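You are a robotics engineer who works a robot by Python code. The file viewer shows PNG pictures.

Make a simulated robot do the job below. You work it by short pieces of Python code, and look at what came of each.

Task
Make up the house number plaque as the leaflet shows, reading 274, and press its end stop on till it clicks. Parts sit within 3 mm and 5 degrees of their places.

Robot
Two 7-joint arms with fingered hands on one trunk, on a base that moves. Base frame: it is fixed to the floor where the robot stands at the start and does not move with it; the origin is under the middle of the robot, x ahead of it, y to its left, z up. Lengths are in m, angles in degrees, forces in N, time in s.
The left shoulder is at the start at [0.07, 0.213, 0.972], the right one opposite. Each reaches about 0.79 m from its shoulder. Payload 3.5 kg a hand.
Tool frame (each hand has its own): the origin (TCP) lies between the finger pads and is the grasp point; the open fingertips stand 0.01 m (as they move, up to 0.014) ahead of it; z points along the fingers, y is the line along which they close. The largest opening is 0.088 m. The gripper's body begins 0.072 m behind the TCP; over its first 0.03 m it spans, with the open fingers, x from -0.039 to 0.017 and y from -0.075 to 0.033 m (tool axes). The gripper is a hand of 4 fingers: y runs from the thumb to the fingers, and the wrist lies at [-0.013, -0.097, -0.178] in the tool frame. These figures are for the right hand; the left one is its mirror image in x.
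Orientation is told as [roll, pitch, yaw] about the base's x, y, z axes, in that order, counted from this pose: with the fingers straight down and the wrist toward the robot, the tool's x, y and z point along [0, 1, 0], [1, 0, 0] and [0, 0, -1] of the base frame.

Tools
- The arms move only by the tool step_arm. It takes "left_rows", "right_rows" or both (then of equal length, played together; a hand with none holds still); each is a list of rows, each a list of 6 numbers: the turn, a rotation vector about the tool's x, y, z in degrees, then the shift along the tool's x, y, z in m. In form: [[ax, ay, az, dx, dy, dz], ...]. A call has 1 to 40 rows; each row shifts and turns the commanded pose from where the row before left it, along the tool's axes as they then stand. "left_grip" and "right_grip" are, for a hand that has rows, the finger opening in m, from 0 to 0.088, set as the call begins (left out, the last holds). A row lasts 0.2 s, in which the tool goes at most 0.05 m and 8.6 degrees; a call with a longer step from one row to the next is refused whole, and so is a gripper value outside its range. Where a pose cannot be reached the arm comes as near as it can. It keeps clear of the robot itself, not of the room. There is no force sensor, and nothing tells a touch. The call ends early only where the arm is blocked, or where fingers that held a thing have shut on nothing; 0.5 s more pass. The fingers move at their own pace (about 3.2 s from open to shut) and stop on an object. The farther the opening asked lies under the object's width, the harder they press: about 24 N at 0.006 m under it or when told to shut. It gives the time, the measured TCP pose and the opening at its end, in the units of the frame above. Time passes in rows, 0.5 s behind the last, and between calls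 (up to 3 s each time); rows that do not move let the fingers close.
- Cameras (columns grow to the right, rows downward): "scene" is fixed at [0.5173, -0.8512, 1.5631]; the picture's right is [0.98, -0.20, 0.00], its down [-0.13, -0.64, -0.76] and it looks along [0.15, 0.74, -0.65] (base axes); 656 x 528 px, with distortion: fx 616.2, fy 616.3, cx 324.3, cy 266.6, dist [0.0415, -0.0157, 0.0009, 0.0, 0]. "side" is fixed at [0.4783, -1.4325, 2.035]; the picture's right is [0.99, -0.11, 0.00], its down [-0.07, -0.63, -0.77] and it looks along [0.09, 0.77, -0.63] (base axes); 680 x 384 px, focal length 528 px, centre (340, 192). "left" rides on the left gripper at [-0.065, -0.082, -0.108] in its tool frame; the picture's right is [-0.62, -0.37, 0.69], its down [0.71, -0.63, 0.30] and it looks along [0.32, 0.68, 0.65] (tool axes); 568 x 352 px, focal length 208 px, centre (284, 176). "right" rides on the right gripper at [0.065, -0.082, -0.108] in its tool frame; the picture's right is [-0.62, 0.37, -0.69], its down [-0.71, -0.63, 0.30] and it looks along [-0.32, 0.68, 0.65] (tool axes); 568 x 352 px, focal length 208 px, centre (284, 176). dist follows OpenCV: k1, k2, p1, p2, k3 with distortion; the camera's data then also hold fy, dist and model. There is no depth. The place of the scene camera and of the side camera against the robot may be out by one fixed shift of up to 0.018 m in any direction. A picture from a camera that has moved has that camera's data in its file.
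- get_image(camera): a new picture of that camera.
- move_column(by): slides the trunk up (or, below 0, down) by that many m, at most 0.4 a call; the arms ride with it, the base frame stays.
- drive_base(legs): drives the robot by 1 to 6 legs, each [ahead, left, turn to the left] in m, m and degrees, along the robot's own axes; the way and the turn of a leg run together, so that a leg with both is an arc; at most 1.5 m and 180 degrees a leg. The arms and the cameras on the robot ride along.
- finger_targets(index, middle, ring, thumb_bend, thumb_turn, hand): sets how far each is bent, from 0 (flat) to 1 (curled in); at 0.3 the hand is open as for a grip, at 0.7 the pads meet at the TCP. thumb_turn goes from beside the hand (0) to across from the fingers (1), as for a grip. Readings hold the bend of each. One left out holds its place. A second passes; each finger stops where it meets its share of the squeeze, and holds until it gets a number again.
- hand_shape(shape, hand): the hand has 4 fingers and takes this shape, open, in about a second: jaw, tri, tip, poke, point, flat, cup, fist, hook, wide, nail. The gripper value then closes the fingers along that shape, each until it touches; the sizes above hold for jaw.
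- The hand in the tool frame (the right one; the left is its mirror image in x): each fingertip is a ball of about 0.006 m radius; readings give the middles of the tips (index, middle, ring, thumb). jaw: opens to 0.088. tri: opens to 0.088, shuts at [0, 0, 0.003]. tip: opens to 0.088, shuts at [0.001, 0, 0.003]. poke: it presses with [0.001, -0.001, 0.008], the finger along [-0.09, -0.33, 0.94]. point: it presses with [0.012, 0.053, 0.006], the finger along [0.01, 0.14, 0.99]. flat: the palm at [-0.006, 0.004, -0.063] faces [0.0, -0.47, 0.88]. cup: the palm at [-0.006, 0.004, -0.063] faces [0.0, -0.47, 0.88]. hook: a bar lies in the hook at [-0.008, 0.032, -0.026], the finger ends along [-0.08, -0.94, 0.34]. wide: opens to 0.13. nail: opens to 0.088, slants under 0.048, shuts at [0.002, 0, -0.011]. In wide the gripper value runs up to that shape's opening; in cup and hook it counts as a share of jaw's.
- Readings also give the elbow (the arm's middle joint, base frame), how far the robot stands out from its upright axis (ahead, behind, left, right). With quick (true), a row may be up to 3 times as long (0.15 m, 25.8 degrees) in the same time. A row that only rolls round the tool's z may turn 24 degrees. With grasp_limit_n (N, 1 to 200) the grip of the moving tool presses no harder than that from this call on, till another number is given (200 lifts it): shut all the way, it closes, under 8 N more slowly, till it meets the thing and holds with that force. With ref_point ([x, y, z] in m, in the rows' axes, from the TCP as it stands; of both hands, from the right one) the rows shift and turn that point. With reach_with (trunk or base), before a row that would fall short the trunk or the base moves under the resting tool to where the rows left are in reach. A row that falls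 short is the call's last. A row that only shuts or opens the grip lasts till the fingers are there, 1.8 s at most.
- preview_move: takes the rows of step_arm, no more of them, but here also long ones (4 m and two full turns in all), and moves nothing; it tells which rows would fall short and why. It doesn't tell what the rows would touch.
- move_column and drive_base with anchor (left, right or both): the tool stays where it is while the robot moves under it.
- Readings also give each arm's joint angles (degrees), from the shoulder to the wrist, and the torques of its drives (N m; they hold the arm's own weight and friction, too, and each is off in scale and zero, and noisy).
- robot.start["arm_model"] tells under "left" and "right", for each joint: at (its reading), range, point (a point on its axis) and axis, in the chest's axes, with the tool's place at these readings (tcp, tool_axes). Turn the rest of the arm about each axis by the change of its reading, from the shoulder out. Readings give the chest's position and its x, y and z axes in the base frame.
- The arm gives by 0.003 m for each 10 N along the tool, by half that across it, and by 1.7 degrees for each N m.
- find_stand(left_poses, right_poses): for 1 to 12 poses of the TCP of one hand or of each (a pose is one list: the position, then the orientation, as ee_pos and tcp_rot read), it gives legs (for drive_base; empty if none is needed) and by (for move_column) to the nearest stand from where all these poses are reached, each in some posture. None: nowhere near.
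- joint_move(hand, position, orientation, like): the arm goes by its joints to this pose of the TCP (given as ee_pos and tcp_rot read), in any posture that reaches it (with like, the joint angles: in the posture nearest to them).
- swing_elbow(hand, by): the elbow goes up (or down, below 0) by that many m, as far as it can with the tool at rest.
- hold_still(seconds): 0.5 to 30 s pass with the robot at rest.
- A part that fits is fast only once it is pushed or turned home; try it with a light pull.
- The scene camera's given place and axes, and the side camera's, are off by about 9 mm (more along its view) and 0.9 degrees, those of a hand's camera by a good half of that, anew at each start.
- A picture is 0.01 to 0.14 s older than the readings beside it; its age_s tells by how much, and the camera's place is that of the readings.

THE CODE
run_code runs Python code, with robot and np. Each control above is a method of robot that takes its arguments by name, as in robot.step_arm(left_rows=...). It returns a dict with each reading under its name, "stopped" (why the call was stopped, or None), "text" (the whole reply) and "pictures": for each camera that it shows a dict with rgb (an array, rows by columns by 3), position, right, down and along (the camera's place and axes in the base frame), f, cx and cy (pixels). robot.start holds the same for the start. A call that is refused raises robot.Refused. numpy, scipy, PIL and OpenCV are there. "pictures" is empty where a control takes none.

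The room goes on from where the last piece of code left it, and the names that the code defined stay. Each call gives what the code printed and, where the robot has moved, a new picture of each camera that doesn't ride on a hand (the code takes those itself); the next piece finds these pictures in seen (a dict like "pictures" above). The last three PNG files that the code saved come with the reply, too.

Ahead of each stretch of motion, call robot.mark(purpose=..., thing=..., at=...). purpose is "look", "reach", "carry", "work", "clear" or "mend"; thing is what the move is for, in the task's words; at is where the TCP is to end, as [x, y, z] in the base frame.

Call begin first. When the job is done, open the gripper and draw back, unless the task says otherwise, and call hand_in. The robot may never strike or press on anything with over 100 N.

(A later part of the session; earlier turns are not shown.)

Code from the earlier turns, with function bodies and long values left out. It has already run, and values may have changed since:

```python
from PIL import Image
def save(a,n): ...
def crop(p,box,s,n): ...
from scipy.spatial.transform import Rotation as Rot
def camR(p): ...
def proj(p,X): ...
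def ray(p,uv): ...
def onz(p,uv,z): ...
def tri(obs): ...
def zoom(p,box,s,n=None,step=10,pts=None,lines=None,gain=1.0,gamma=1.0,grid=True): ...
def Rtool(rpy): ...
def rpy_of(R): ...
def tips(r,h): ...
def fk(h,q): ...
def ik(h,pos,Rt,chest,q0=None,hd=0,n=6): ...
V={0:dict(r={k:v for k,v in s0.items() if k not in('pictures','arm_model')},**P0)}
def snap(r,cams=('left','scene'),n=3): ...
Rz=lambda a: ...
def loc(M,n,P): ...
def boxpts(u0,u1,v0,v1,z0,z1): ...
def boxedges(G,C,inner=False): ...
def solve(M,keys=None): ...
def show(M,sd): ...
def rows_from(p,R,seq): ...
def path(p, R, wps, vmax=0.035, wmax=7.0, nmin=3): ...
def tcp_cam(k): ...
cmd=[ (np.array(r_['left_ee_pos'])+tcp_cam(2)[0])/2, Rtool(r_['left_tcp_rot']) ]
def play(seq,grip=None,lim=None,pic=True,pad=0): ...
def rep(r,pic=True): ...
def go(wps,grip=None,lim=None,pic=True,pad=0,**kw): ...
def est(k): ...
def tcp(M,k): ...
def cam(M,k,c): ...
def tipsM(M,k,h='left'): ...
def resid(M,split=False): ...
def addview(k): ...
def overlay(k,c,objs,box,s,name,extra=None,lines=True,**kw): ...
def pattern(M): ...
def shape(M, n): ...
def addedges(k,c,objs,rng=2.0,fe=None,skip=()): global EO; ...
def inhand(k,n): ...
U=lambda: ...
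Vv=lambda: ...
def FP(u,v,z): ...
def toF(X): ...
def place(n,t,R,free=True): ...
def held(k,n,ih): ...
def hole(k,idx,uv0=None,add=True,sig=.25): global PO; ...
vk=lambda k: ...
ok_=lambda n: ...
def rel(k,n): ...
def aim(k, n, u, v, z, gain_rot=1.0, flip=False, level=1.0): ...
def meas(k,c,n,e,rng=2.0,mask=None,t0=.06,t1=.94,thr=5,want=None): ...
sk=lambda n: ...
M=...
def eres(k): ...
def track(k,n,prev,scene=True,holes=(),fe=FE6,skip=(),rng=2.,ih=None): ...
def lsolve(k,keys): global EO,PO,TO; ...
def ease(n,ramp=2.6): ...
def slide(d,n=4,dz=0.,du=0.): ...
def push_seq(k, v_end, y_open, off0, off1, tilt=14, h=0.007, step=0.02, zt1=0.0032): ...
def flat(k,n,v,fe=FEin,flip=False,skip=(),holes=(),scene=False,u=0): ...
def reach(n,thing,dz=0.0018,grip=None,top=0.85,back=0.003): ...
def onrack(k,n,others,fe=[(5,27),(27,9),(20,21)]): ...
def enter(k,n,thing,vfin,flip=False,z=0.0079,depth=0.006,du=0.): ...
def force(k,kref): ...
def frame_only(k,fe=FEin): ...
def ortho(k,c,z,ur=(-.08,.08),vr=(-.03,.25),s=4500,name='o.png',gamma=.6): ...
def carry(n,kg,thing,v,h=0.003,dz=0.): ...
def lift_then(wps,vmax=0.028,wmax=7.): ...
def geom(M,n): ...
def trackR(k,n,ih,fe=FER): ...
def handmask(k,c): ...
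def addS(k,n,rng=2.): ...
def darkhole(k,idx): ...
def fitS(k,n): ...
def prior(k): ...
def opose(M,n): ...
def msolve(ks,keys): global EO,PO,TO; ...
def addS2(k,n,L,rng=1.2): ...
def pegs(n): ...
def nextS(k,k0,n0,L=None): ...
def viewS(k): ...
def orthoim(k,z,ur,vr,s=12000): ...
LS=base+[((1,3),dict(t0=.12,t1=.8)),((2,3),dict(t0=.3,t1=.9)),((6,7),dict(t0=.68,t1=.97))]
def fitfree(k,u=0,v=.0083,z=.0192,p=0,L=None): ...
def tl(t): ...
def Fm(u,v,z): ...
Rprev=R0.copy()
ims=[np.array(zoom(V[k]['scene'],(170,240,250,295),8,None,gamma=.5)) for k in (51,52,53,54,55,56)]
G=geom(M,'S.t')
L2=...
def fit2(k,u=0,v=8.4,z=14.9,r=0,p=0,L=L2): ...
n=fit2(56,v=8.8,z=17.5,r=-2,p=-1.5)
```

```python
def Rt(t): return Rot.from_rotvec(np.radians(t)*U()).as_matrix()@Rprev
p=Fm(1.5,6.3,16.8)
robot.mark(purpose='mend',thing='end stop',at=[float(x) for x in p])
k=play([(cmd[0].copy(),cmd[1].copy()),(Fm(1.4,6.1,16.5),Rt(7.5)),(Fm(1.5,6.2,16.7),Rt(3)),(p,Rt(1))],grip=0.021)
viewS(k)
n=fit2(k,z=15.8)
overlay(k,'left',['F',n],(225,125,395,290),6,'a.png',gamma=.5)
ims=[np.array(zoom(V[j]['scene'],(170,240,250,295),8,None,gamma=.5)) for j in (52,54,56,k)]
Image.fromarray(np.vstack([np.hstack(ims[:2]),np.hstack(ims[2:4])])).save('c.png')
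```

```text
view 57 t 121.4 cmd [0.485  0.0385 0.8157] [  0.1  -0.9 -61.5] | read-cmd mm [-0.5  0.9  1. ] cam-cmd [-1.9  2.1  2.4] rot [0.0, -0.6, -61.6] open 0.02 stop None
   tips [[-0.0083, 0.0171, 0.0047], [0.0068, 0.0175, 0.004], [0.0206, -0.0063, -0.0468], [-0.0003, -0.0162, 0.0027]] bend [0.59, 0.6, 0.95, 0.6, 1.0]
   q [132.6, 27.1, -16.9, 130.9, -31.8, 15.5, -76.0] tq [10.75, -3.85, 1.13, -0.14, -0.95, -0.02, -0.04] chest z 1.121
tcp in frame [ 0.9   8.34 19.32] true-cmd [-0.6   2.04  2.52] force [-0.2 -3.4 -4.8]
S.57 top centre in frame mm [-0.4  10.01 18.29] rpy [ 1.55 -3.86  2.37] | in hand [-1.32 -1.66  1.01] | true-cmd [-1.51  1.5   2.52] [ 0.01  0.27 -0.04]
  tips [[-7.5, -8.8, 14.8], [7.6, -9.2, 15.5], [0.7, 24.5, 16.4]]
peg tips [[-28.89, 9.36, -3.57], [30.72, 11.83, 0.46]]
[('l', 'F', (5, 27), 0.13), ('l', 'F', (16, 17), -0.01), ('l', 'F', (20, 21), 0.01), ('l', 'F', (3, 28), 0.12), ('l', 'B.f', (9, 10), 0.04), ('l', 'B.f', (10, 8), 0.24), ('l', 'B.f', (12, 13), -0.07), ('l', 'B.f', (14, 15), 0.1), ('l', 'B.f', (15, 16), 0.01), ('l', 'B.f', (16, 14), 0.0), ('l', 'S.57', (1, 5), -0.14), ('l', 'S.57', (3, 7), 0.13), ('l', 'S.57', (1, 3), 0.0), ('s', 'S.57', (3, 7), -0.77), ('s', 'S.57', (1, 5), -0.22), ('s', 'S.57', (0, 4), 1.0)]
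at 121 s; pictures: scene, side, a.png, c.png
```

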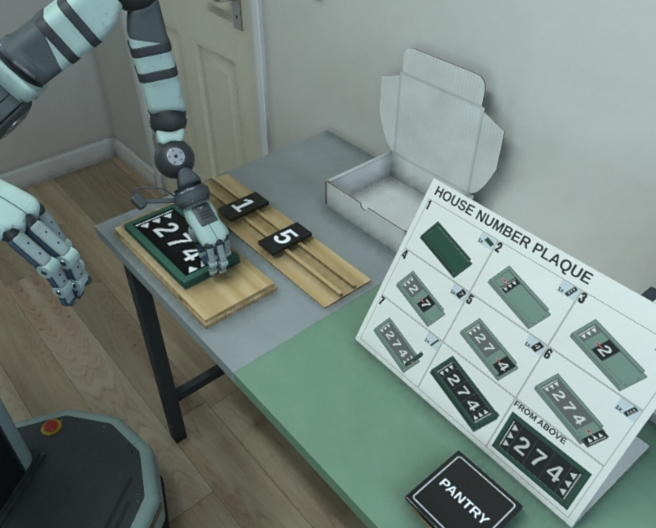

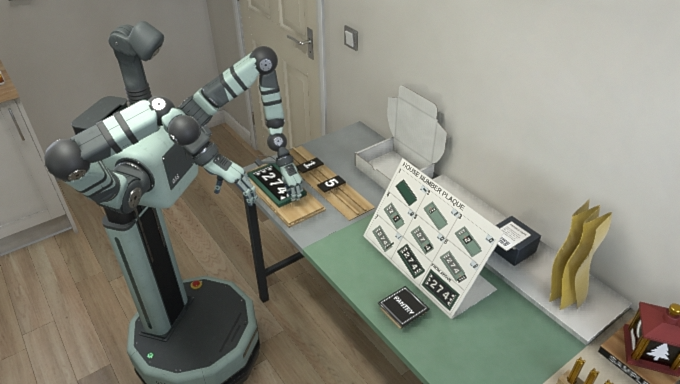

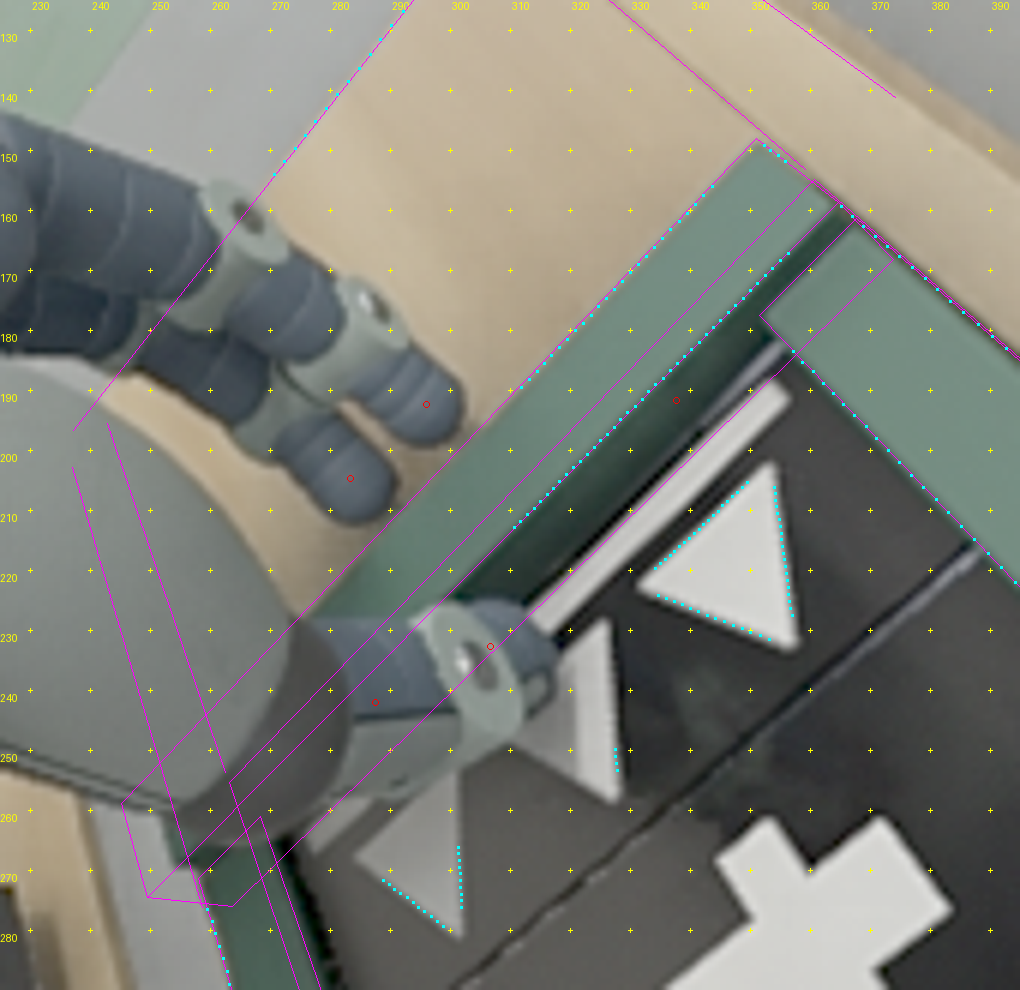

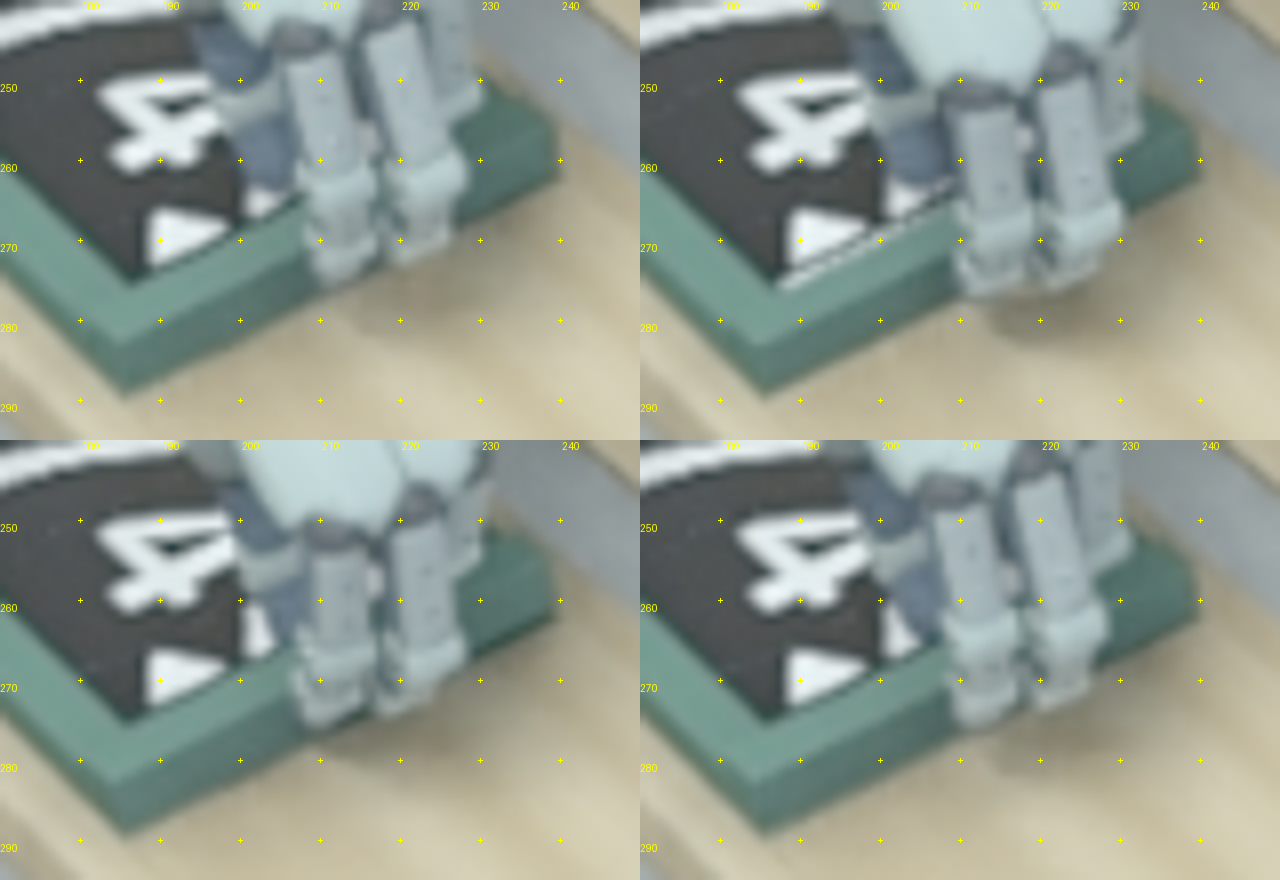

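```python
def fit3(k,u=0,v=8.4,z=14.9,r=2.3,p=0,a=.45,free='xyz'):
    n=f'S.{k}';place(n,Fm(u,v,z),Rz(M['F_a']+a)@Rot.from_euler('xy',[r,p],degrees=True).as_matrix())
    for it in range(3): addS2(k,n,L2,rng=1.6 if it==0 else 1.1);lsolve(k,[f'{n}_{q}' for q in free])
    t,R=opose(M,n);print(n,(toF(t)*1e3).round(2),Rot.from_matrix(Rz(M['F_a']).T@R).as_euler('xyz',degrees=True).round(2),'tcp',(toF(tcp(M,k)[0])*1e3).round(2));return n
for j,z in((45,19),(47,19),(51,19),(52,16.3),(53,15),(54,15),(55,15),(57,16.3)): fit3(j,z=z)
ims=[]
for j in (52,54,57):
    overlay(j,'left',[f'S.{j}'],(235,245,285,285),7,'o.png',gamma=.5);a=np.array(Image.open('o.png'))
    overlay(j,'left',[f'S.{j}'],(330,135,380,185),7,'o.png',gamma=.5);b=np.array(Image.open('o.png'))
    c=np.array(zoom(V[j]['left'],(235,245,285,285),7,None,gamma=.5))
    ims.append(np.vstack([a,c,b]))
Image.fromarray(np.hstack(ims)).save('a.png')
zoom(V[57]['scene'],(360,300,440,385),12,'b.png')
```

```text
S.45 [-0.05  8.91 19.34] [2.3  0.   0.45] tcp [-0.18  8.51 18.55]
S.47 [-0.17  8.39 19.12] [2.3  0.   0.45] tcp [-0.22  7.85 18.15]
S.51 [ 0.37  7.95 19.63] [2.3  0.   0.45] tcp [ 0.86  7.55 18.67]
S.52 [ 0.17  8.33 16.09] [2.3  0.   0.45] tcp [-0.78  8.22 21.71]
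S.53 [ 0.19  8.45 14.91] [2.3  0.   0.45] tcp [-1.45 23.02 22.92]
S.54 [ 0.2   8.38 15.01] [2.3  0.   0.45] tcp [ 0.59  8.23 18.02]
S.55 [ 0.17  8.38 15.08] [2.3  0.   0.45] tcp [ 0.16  7.41 15.94]
S.57 [-0.13  8.92 16.06] [2.3  0.   0.45] tcp [ 0.9   8.34 19.32]
at 121 s; pictures: o.png, a.png, b.png
```

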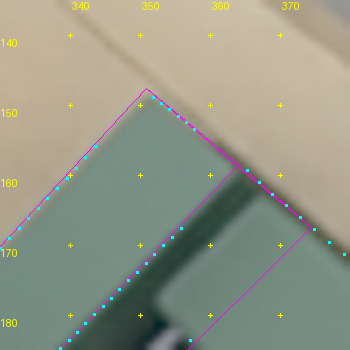

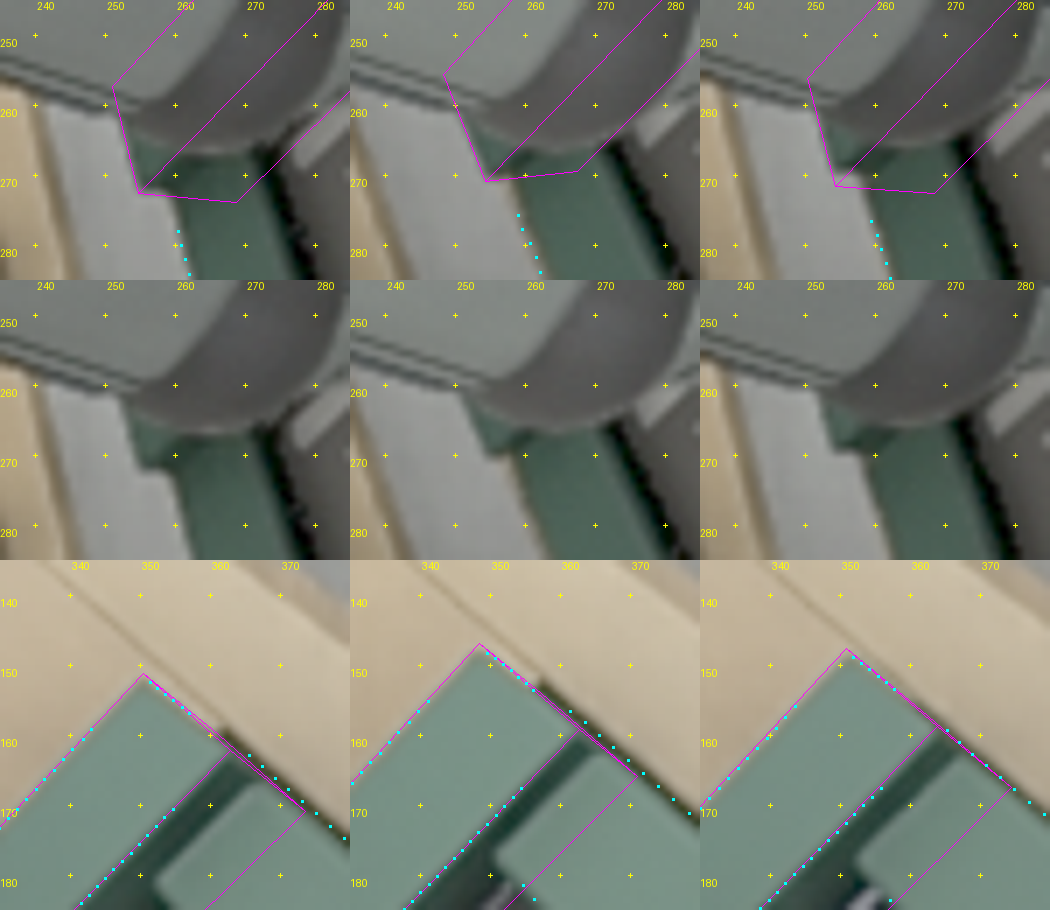

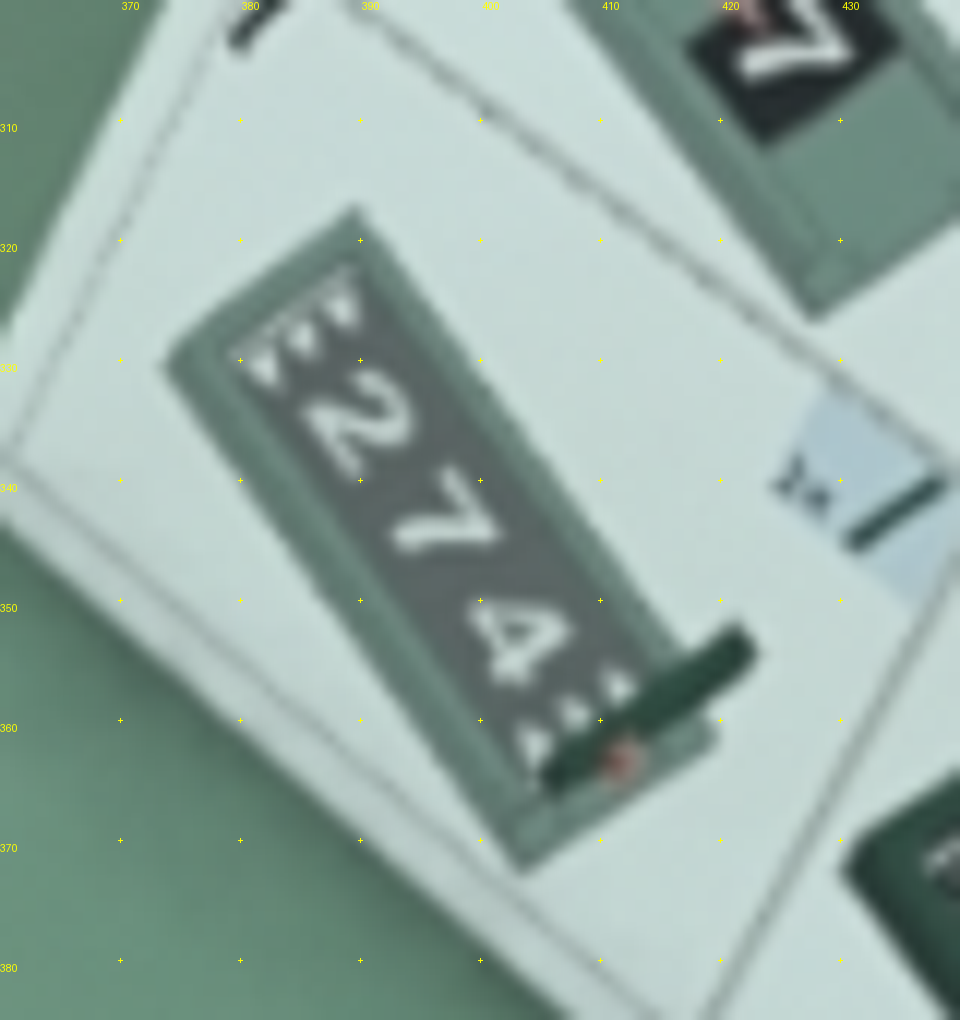

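```python
p=Fm(1.7,5.9,22.0)
robot.mark(purpose='mend',thing='end stop',at=[float(x) for x in p])
R=Rt(1);g=Fm(1.5,5.9,15.4)
k=play([(g,R),(g,R),(g,R),(Fm(1.6,5.9,17.4),R),(Fm(1.7,5.9,20.2),R),(p,R)],grip=0.0,lim=10)
viewS(k)
n=fit3(k,z=22.3,free='xyz')
overlay(k,'left',['F',n],(225,125,395,290),6,'a.png',gamma=.5)
overlay(k,'scene',['F',n],(170,235,255,300),12,'b.png')
```

```text
view 58 t 123.0 cmd [0.4854 0.0383 0.8209] [  0.1  -0.9 -61.5] | read-cmd mm [-1.1  1.2  1.5] cam-cmd [-2.1  2.1  2.6] rot [0.0, -0.6, -61.6] open 0.0098 stop None
   tips [[-0.0079, 0.0105, 0.0029], [0.007, 0.0105, 0.0033], [0.021, -0.0058, -0.0515], [-0.0003, -0.0103, 0.002]] bend [0.66, 0.67, 0.99, 0.65, 1.0]
   q [133.7, 26.6, -17.2, 131.4, -31.6, 15.1, -75.4] tq [10.09, -4.24, 1.4, -0.48, -0.97, 0.08, -0.02] chest z 1.121
tcp in frame [ 0.51  8.07 24.25] true-cmd [-1.19  2.17  2.25] force [-0.4 -1.  -1.2]
S.58 [ 0.45  8.09 21.33] [2.3  0.   0.45] tcp [ 0.51  8.07 24.25]
at 123 s; pictures: scene, side, a.png, b.png
```

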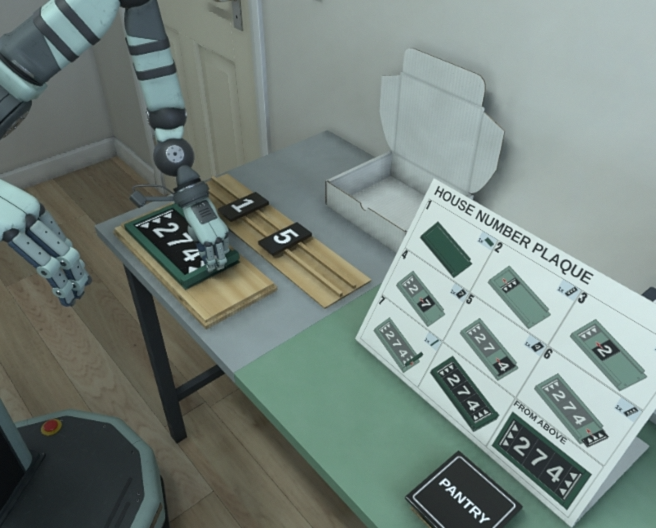

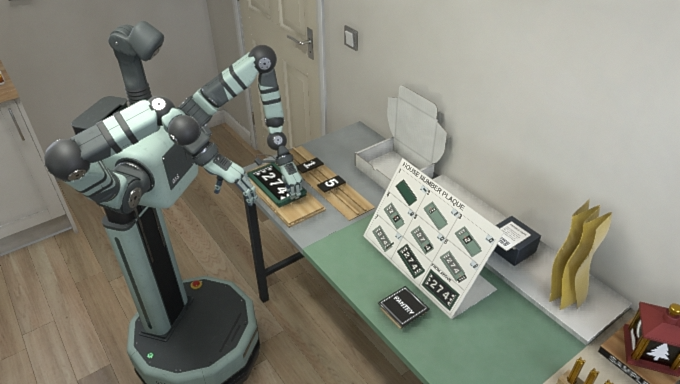

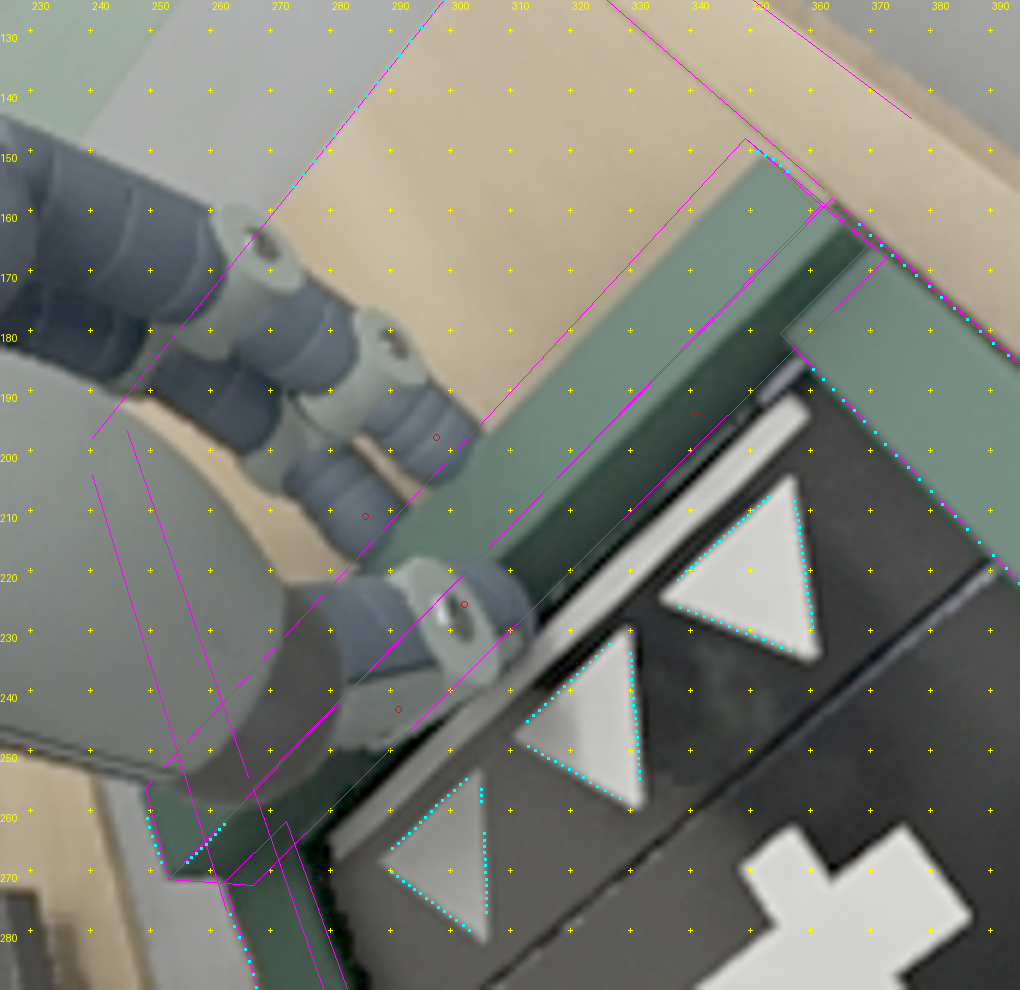

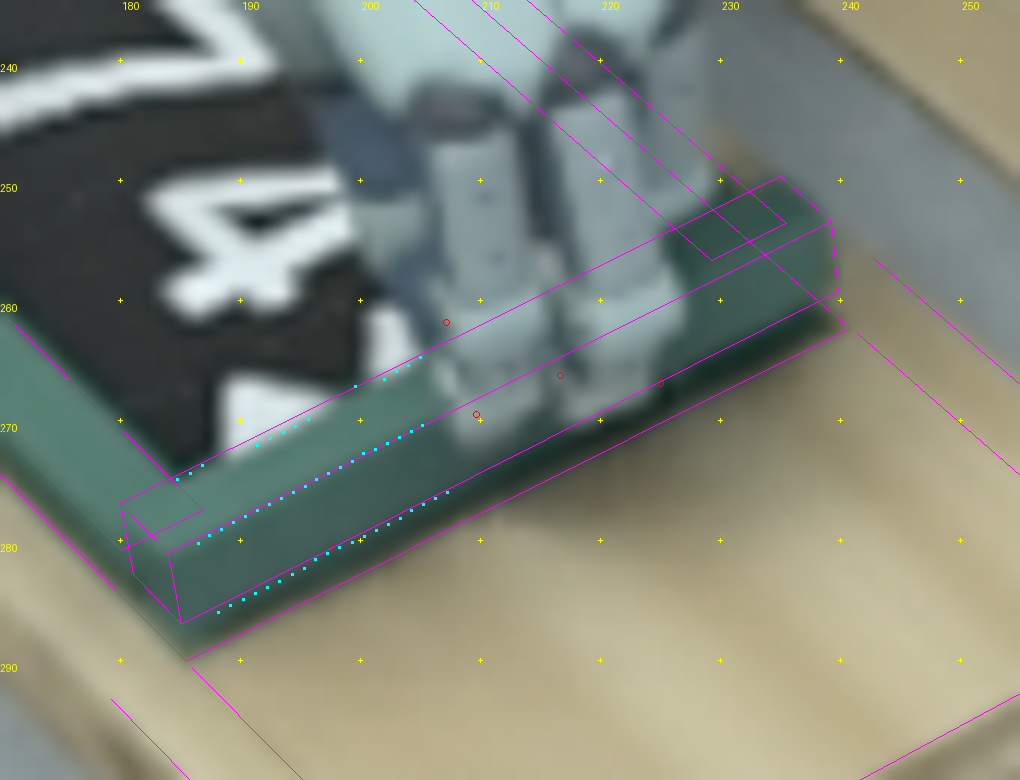

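```python
n=fit3(58,u=.3,v=8.9,z=20.8,a=-.3,p=-.6,free='xyzap')
pegs(n);eres(58);rel(58,n)
n=fit3(58,u=.3,v=8.9,z=20.8,a=-.3,p=-.6,free='xyzapr')
pegs(n);eres(58);rel(58,n)
overlay(58,'left',['F',n],(225,125,395,290),6,'a.png',gamma=.5)
overlay(58,'scene',['F',n],(170,235,255,300),12,'b.png')
```

```text
S.58 [ 0.14  9.17 20.69] [ 2.3  -1.73  0.18] tcp [ 0.51  8.07 24.25]
peg tips [[-29.15, 9.87, -0.09], [30.63, 10.06, 1.71]]
[('l', 'F', (5, 27), 0.28), ('l', 'F', (16, 17), -0.02), ('l', 'F', (20, 21), -0.08), ('l', 'F', (3, 28), 0.11), ('l', 'B.f', (8, 9), 0.22), ('l', 'B.f', (9, 10), 0.07), ('l', 'B.f', (10, 8), 0.21), ('l', 'B.f', (11, 12), 0.05), ('l', 'B.f', (12, 13), 0.02), ('l', 'B.f', (13, 11), 0.17), ('l', 'B.f', (14, 15), 0.01), ('l', 'B.f', (15, 16), 0.04), ('l', 'B.f', (16, 14), 0.04), ('l', 'S.58', (1, 5), 0.22), ('l', 'S.58', (3, 7), -0.2), ('l', 'S.58', (3, 7), -0.01), ('l', 'S.58', (5, 7), 0.04), ('l', 'S.58', (1, 3), -0.01), ('s', 'S.58', (3, 7), 0.19), ('s', 'S.58', (1, 5), -0.23), ('s', 'S.58', (0, 4), 0.14)]
S.58 top centre in frame mm [ 0.14  9.17 20.69] rpy [ 2.3  -1.73  0.18] | in hand [-0.38 -1.14  3.55] | true-cmd [-2.09  1.32  2.25] [-0.    0.26 -0.01]
  tips [[-7.5, -2.4, 21.5], [7.4, -2.5, 21.1], [0.3, 18.3, 22.1]]
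S.58 [ 0.14  9.1  20.71] [ 0.05 -1.74  0.08] tcp [ 0.51  8.07 24.25]
peg tips [[-29.14, 9.08, -0.09], [30.63, 9.17, 1.73]]
[('l', 'F', (5, 27), 0.28), ('l', 'F', (16, 17), -0.02), ('l', 'F', (20, 21), -0.08), ('l', 'F', (3, 28), 0.11), ('l', 'B.f', (8, 9), 0.22), ('l', 'B.f', (9, 10), 0.07), ('l', 'B.f', (10, 8), 0.21), ('l', 'B.f', (11, 12), 0.05), ('l', 'B.f', (12, 13), 0.02), ('l', 'B.f', (13, 11), 0.17), ('l', 'B.f', (14, 15), 0.01), ('l', 'B.f', (15, 16), 0.04), ('l', 'B.f', (16, 14), 0.04), ('l', 'S.58', (1, 5), -0.05), ('l', 'S.58', (3, 7), 0.03), ('l', 'S.58', (3, 7), 0.01), ('l', 'S.58', (5, 7), 0.02), ('l', 'S.58', (1, 3), -0.01), ('s', 'S.58', (3, 7), 0.11), ('s', 'S.58', (1, 5), -0.11), ('s', 'S.58', (0, 4), 0.02)]
S.58 top centre in frame mm [ 0.14  9.1  20.71] rpy [ 0.05 -1.74  0.08] | in hand [-0.38 -1.08  3.53] | true-cmd [-2.09  1.32  2.25] [-0.    0.26 -0.01]
  tips [[-7.5, -2.4, 21.5], [7.4, -2.5, 21.1], [0.3, 18.3, 22.1]]
at 123 s; pictures: a.png, b.png
```

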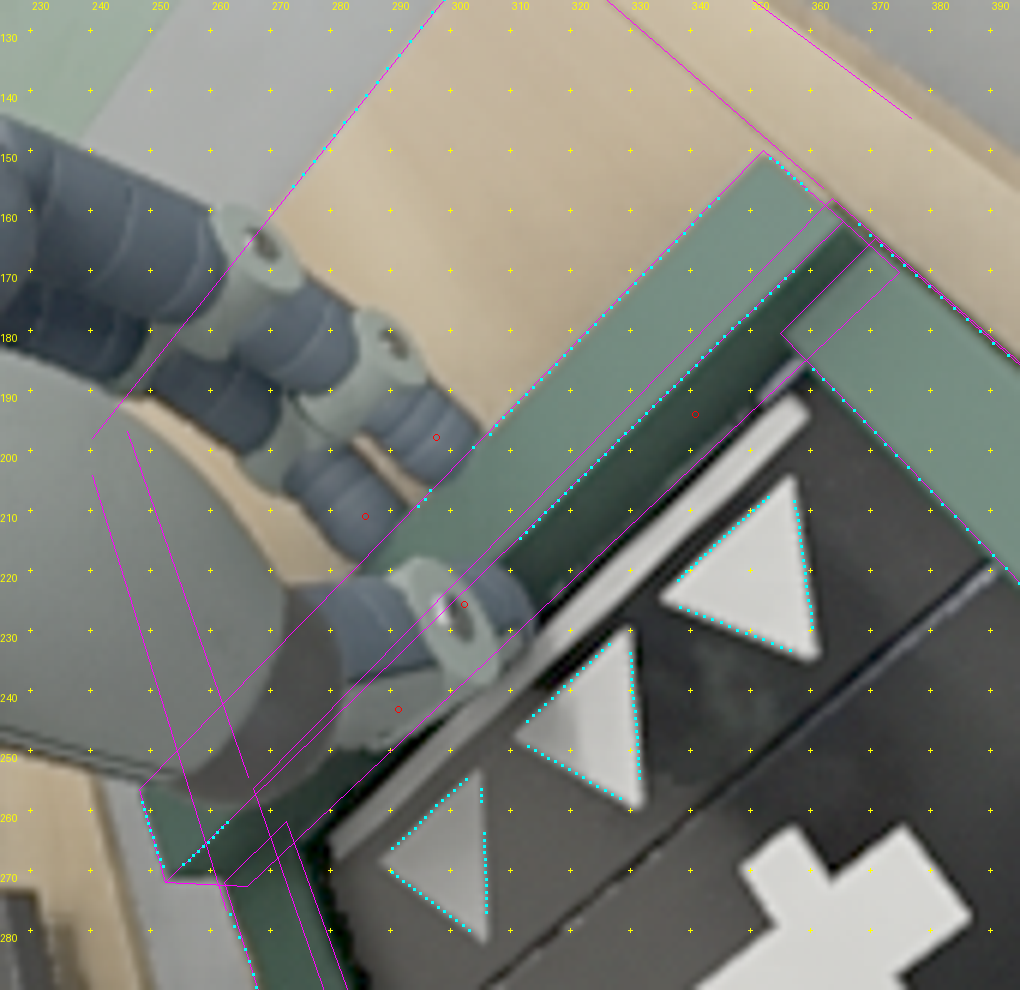

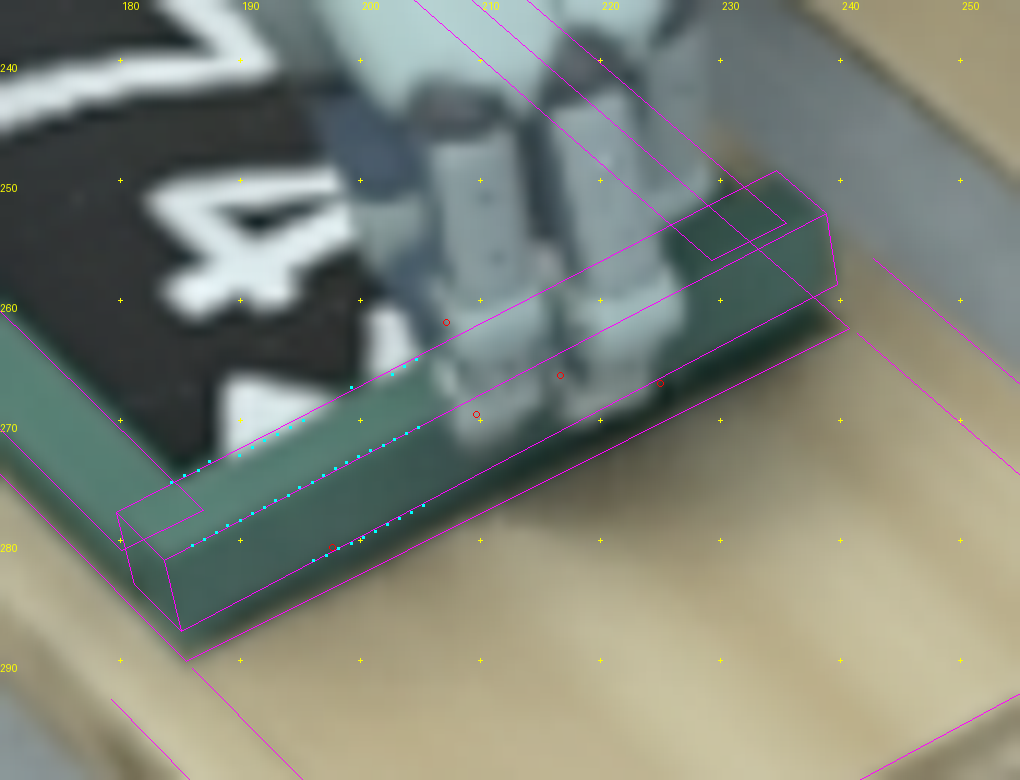

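```python
p=Fm(1.1,5.6,16.6)
robot.mark(purpose='carry',thing='end stop',at=[float(x) for x in p])
R=Rt(1)
k=play([(Fm(1.2,5.7,20.8),R),(Fm(1.1,5.6,18.4),R),(p,R)])
viewS(k)
n=fit3(k,u=0,v=8.8,z=16.2,a=.2,p=-.5,r=.5,free='xyzapr');pegs(n);eres(k);rel(k,n)
overlay(k,'left',['F',n],(225,125,395,290),6,'a.png',gamma=.5)
overlay(k,'scene',['F',n],(170,235,255,300),12,'b.png')
```

```text
view 59 t 124.0 cmd [0.485  0.0377 0.8155] [  0.1  -0.9 -61.5] | read-cmd mm [-1.4  1.9  3.2] cam-cmd [-1.9  2.2  3. ] rot [0.0, -0.6, -61.6] open 0.0098 stop None
   tips [[-0.0079, 0.0105, 0.0029], [0.007, 0.0105, 0.0033], [0.0213, -0.0043, -0.0548], [-0.0001, -0.0123, 0.0019]] bend [0.66, 0.67, 1.0, 0.65, 1.0]
   q [132.6, 26.9, -16.7, 131.1, -31.7, 15.7, -75.8] tq [9.81, -3.54, 1.73, -0.23, -1.02, -0.06, -0.01] chest z 1.1211
tcp in frame [-0.2   7.87 19.73] true-cmd [-1.3   2.27  3.13] force [ 0.4 -0.3 -0. ]
S.59 [-5.57 10.04 17.97] [ 0.68 -4.45  2.13] tcp [-0.2   7.87 19.73]
peg tips [[-33.82, 9.23, -4.19], [25.75, 11.45, 0.45]]
[('l', 'F', (5, 27), 0.2), ('l', 'F', (16, 17), -0.07), ('l', 'F', (20, 21), -0.03), ('l', 'F', (3, 28), 0.15), ('l', 'B.f', (8, 9), 0.25), ('l', 'B.f', (9, 10), 0.19), ('l', 'B.f', (10, 8), 0.23), ('l', 'B.f', (11, 12), 0.12), ('l', 'B.f', (12, 13), 0.0), ('l', 'B.f', (13, 11), 0.15), ('l', 'B.f', (14, 15), 0.01), ('l', 'B.f', (15, 16), 0.04), ('l', 'B.f', (16, 14), 0.06), ('l', 'S.59', (1, 5), -0.09), ('l', 'S.59', (3, 7), 0.06), ('l', 'S.59', (3, 7), 0.02), ('l', 'S.59', (5, 7), -0.0), ('s', 'S.59', (3, 7), -0.78), ('s', 'S.59', (1, 5), -0.16), ('s', 'S.59', (0, 4), 0.96)]
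S.59 top centre in frame mm [-5.57 10.04 17.97] rpy [ 0.68 -4.45  2.13] | in hand [-5.39 -2.16  1.74] | true-cmd [-2.23  1.36  3.13] [-0.01  0.26 -0.03]
  tips [[-8.2, -2.6, 16.9], [6.7, -2.7, 16.6], [-0.2, 20.2, 17.7]]
at 124 s; pictures: scene, side, a.png, b.png
```

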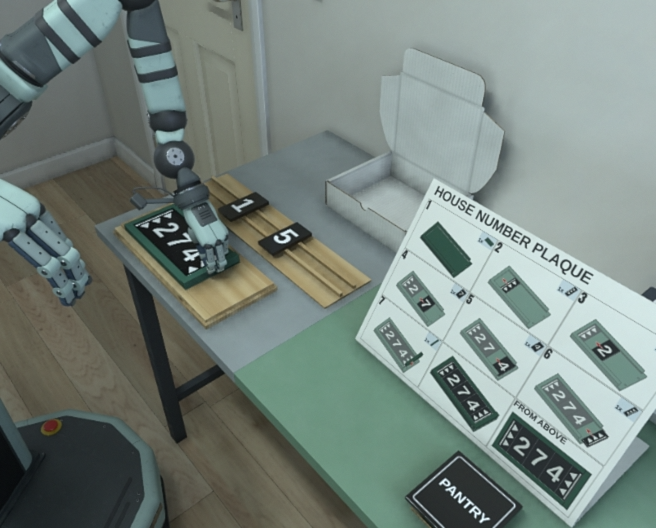

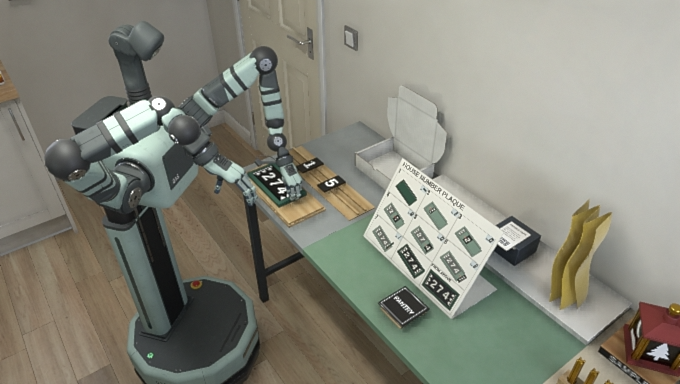

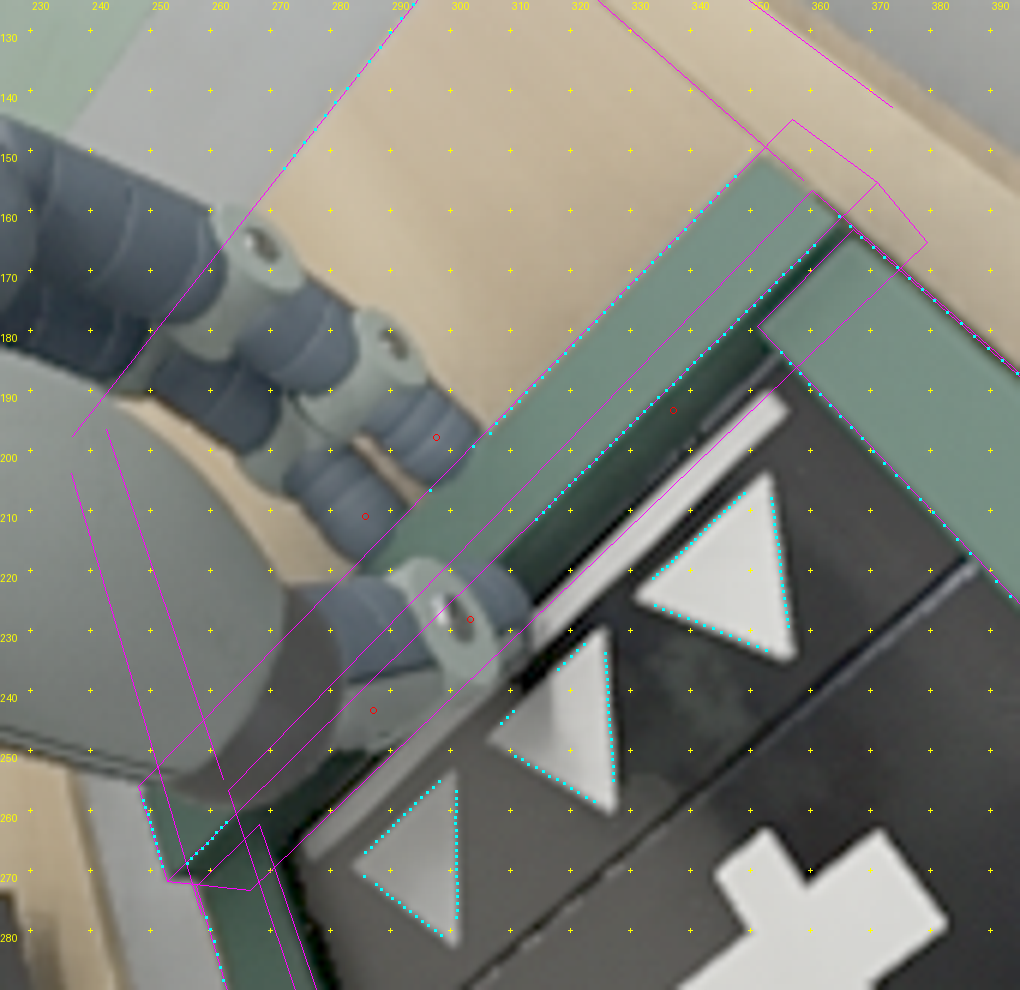

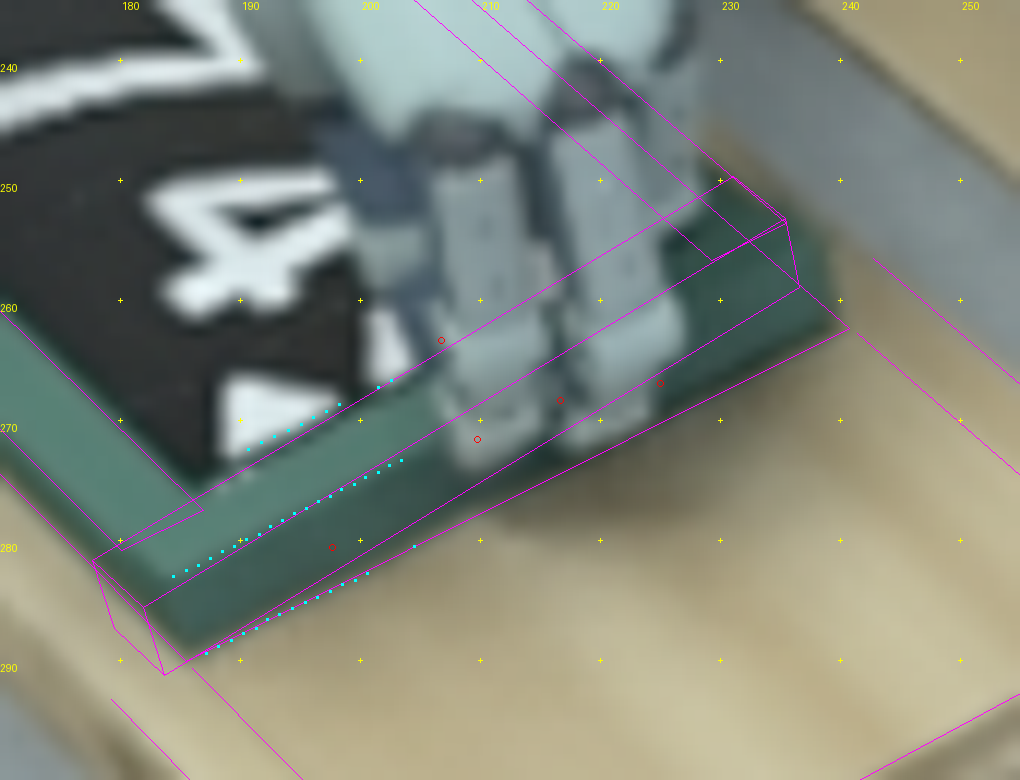

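```python
n=fit3(59,u=-.57,v=8.9,z=16.2,a=.08,p=-1.5,r=.05,free='yzp');pegs(n);eres(59)
assert toF(opose(M,n)[0])[2]<.0172
R=Rt(1)
seq=[(cmd[0].copy(),R),(Fm(1.2,5.8,18.5),R),(Fm(1.3,6.2,23),R),(Fm(1.5,9.5,26.3),R),(Fm(1.7,15.5,27),R),(Fm(1.8,20.5,26.2),R),(Fm(1.8,22.5,24.3),R)]
robot.mark(purpose='reach',thing='end stop',at=[float(x) for x in seq[-1][0]])
k=play(seq,grip=0.020,lim=200)
viewS(k)
print('   tips',[(toF(t)*1e3).round(1).tolist() for t in tipsM(M,k)[[0,1,3]]])
n=fit3(k,z=16.1,v=8.6)
overlay(k,'left',['F',n],(225,125,395,290),6,'a.png',gamma=.5)
overlay(k,'scene',['F',n],(170,235,255,300),12,'b.png')
```

```text
S.59 [-0.74  8.59 16.03] [ 0.05 -1.68  0.08] tcp [-0.2   7.87 19.73]
peg tips [[-30.05, 8.56, -4.74], [29.73, 8.65, -2.99]]
[('l', 'F', (5, 27), 0.2), ('l', 'F', (16, 17), -0.07), ('l', 'F', (20, 21), -0.03), ('l', 'F', (3, 28), 0.15), ('l', 'B.f', (8, 9), 0.25), ('l', 'B.f', (9, 10), 0.19), ('l', 'B.f', (10, 8), 0.23), ('l', 'B.f', (11, 12), 0.12), ('l', 'B.f', (12, 13), 0.0), ('l', 'B.f', (13, 11), 0.15), ('l', 'B.f', (14, 15), 0.01), ('l', 'B.f', (15, 16), 0.04), ('l', 'B.f', (16, 14), 0.06), ('l', 'S.59', (1, 5), -0.07), ('l', 'S.59', (3, 7), 0.19), ('l', 'S.59', (3, 7), -0.2), ('l', 'S.59', (5, 7), 0.17), ('s', 'S.59', (1, 5), -0.38), ('s', 'S.59', (0, 4), 0.82)]
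view 60 t 126.7 cmd [0.4774 0.0529 0.8232] [  0.1  -0.9 -61.5] | read-cmd mm [-1.1 -0.2  1.9] cam-cmd [-2.2  1.1  3.5] rot [0.0, -0.6, -61.6] open 0.0197 stop None
   tips [[-0.007, 0.0163, 0.0024], [0.0063, 0.0153, 0.0028], [0.0209, -0.0057, -0.0472], [0.0003, -0.0163, 0.0019]] bend [0.61, 0.61, 0.95, 0.61, 1.0]
   q [135.5, 28.7, -20.5, 133.4, -32.7, 14.2, -79.1] tq [9.34, -4.97, 1.45, -0.57, -0.82, 0.13, 0.04] chest z 1.121
tcp in frame [ 0.56 24.6  26.67] true-cmd [-1.24  2.1   2.37] force [-0.3  0.2  1.7]
   tips [[-6.5, 8.3, 24.5], [6.8, 9.2, 24.1], [1.0, 40.9, 24.5]]
S.60 [ 0.08  8.81 16.07] [2.3  0.   0.45] tcp [ 0.56 24.6  26.67]
at 127 s; pictures: scene, side, a.png, b.png
```

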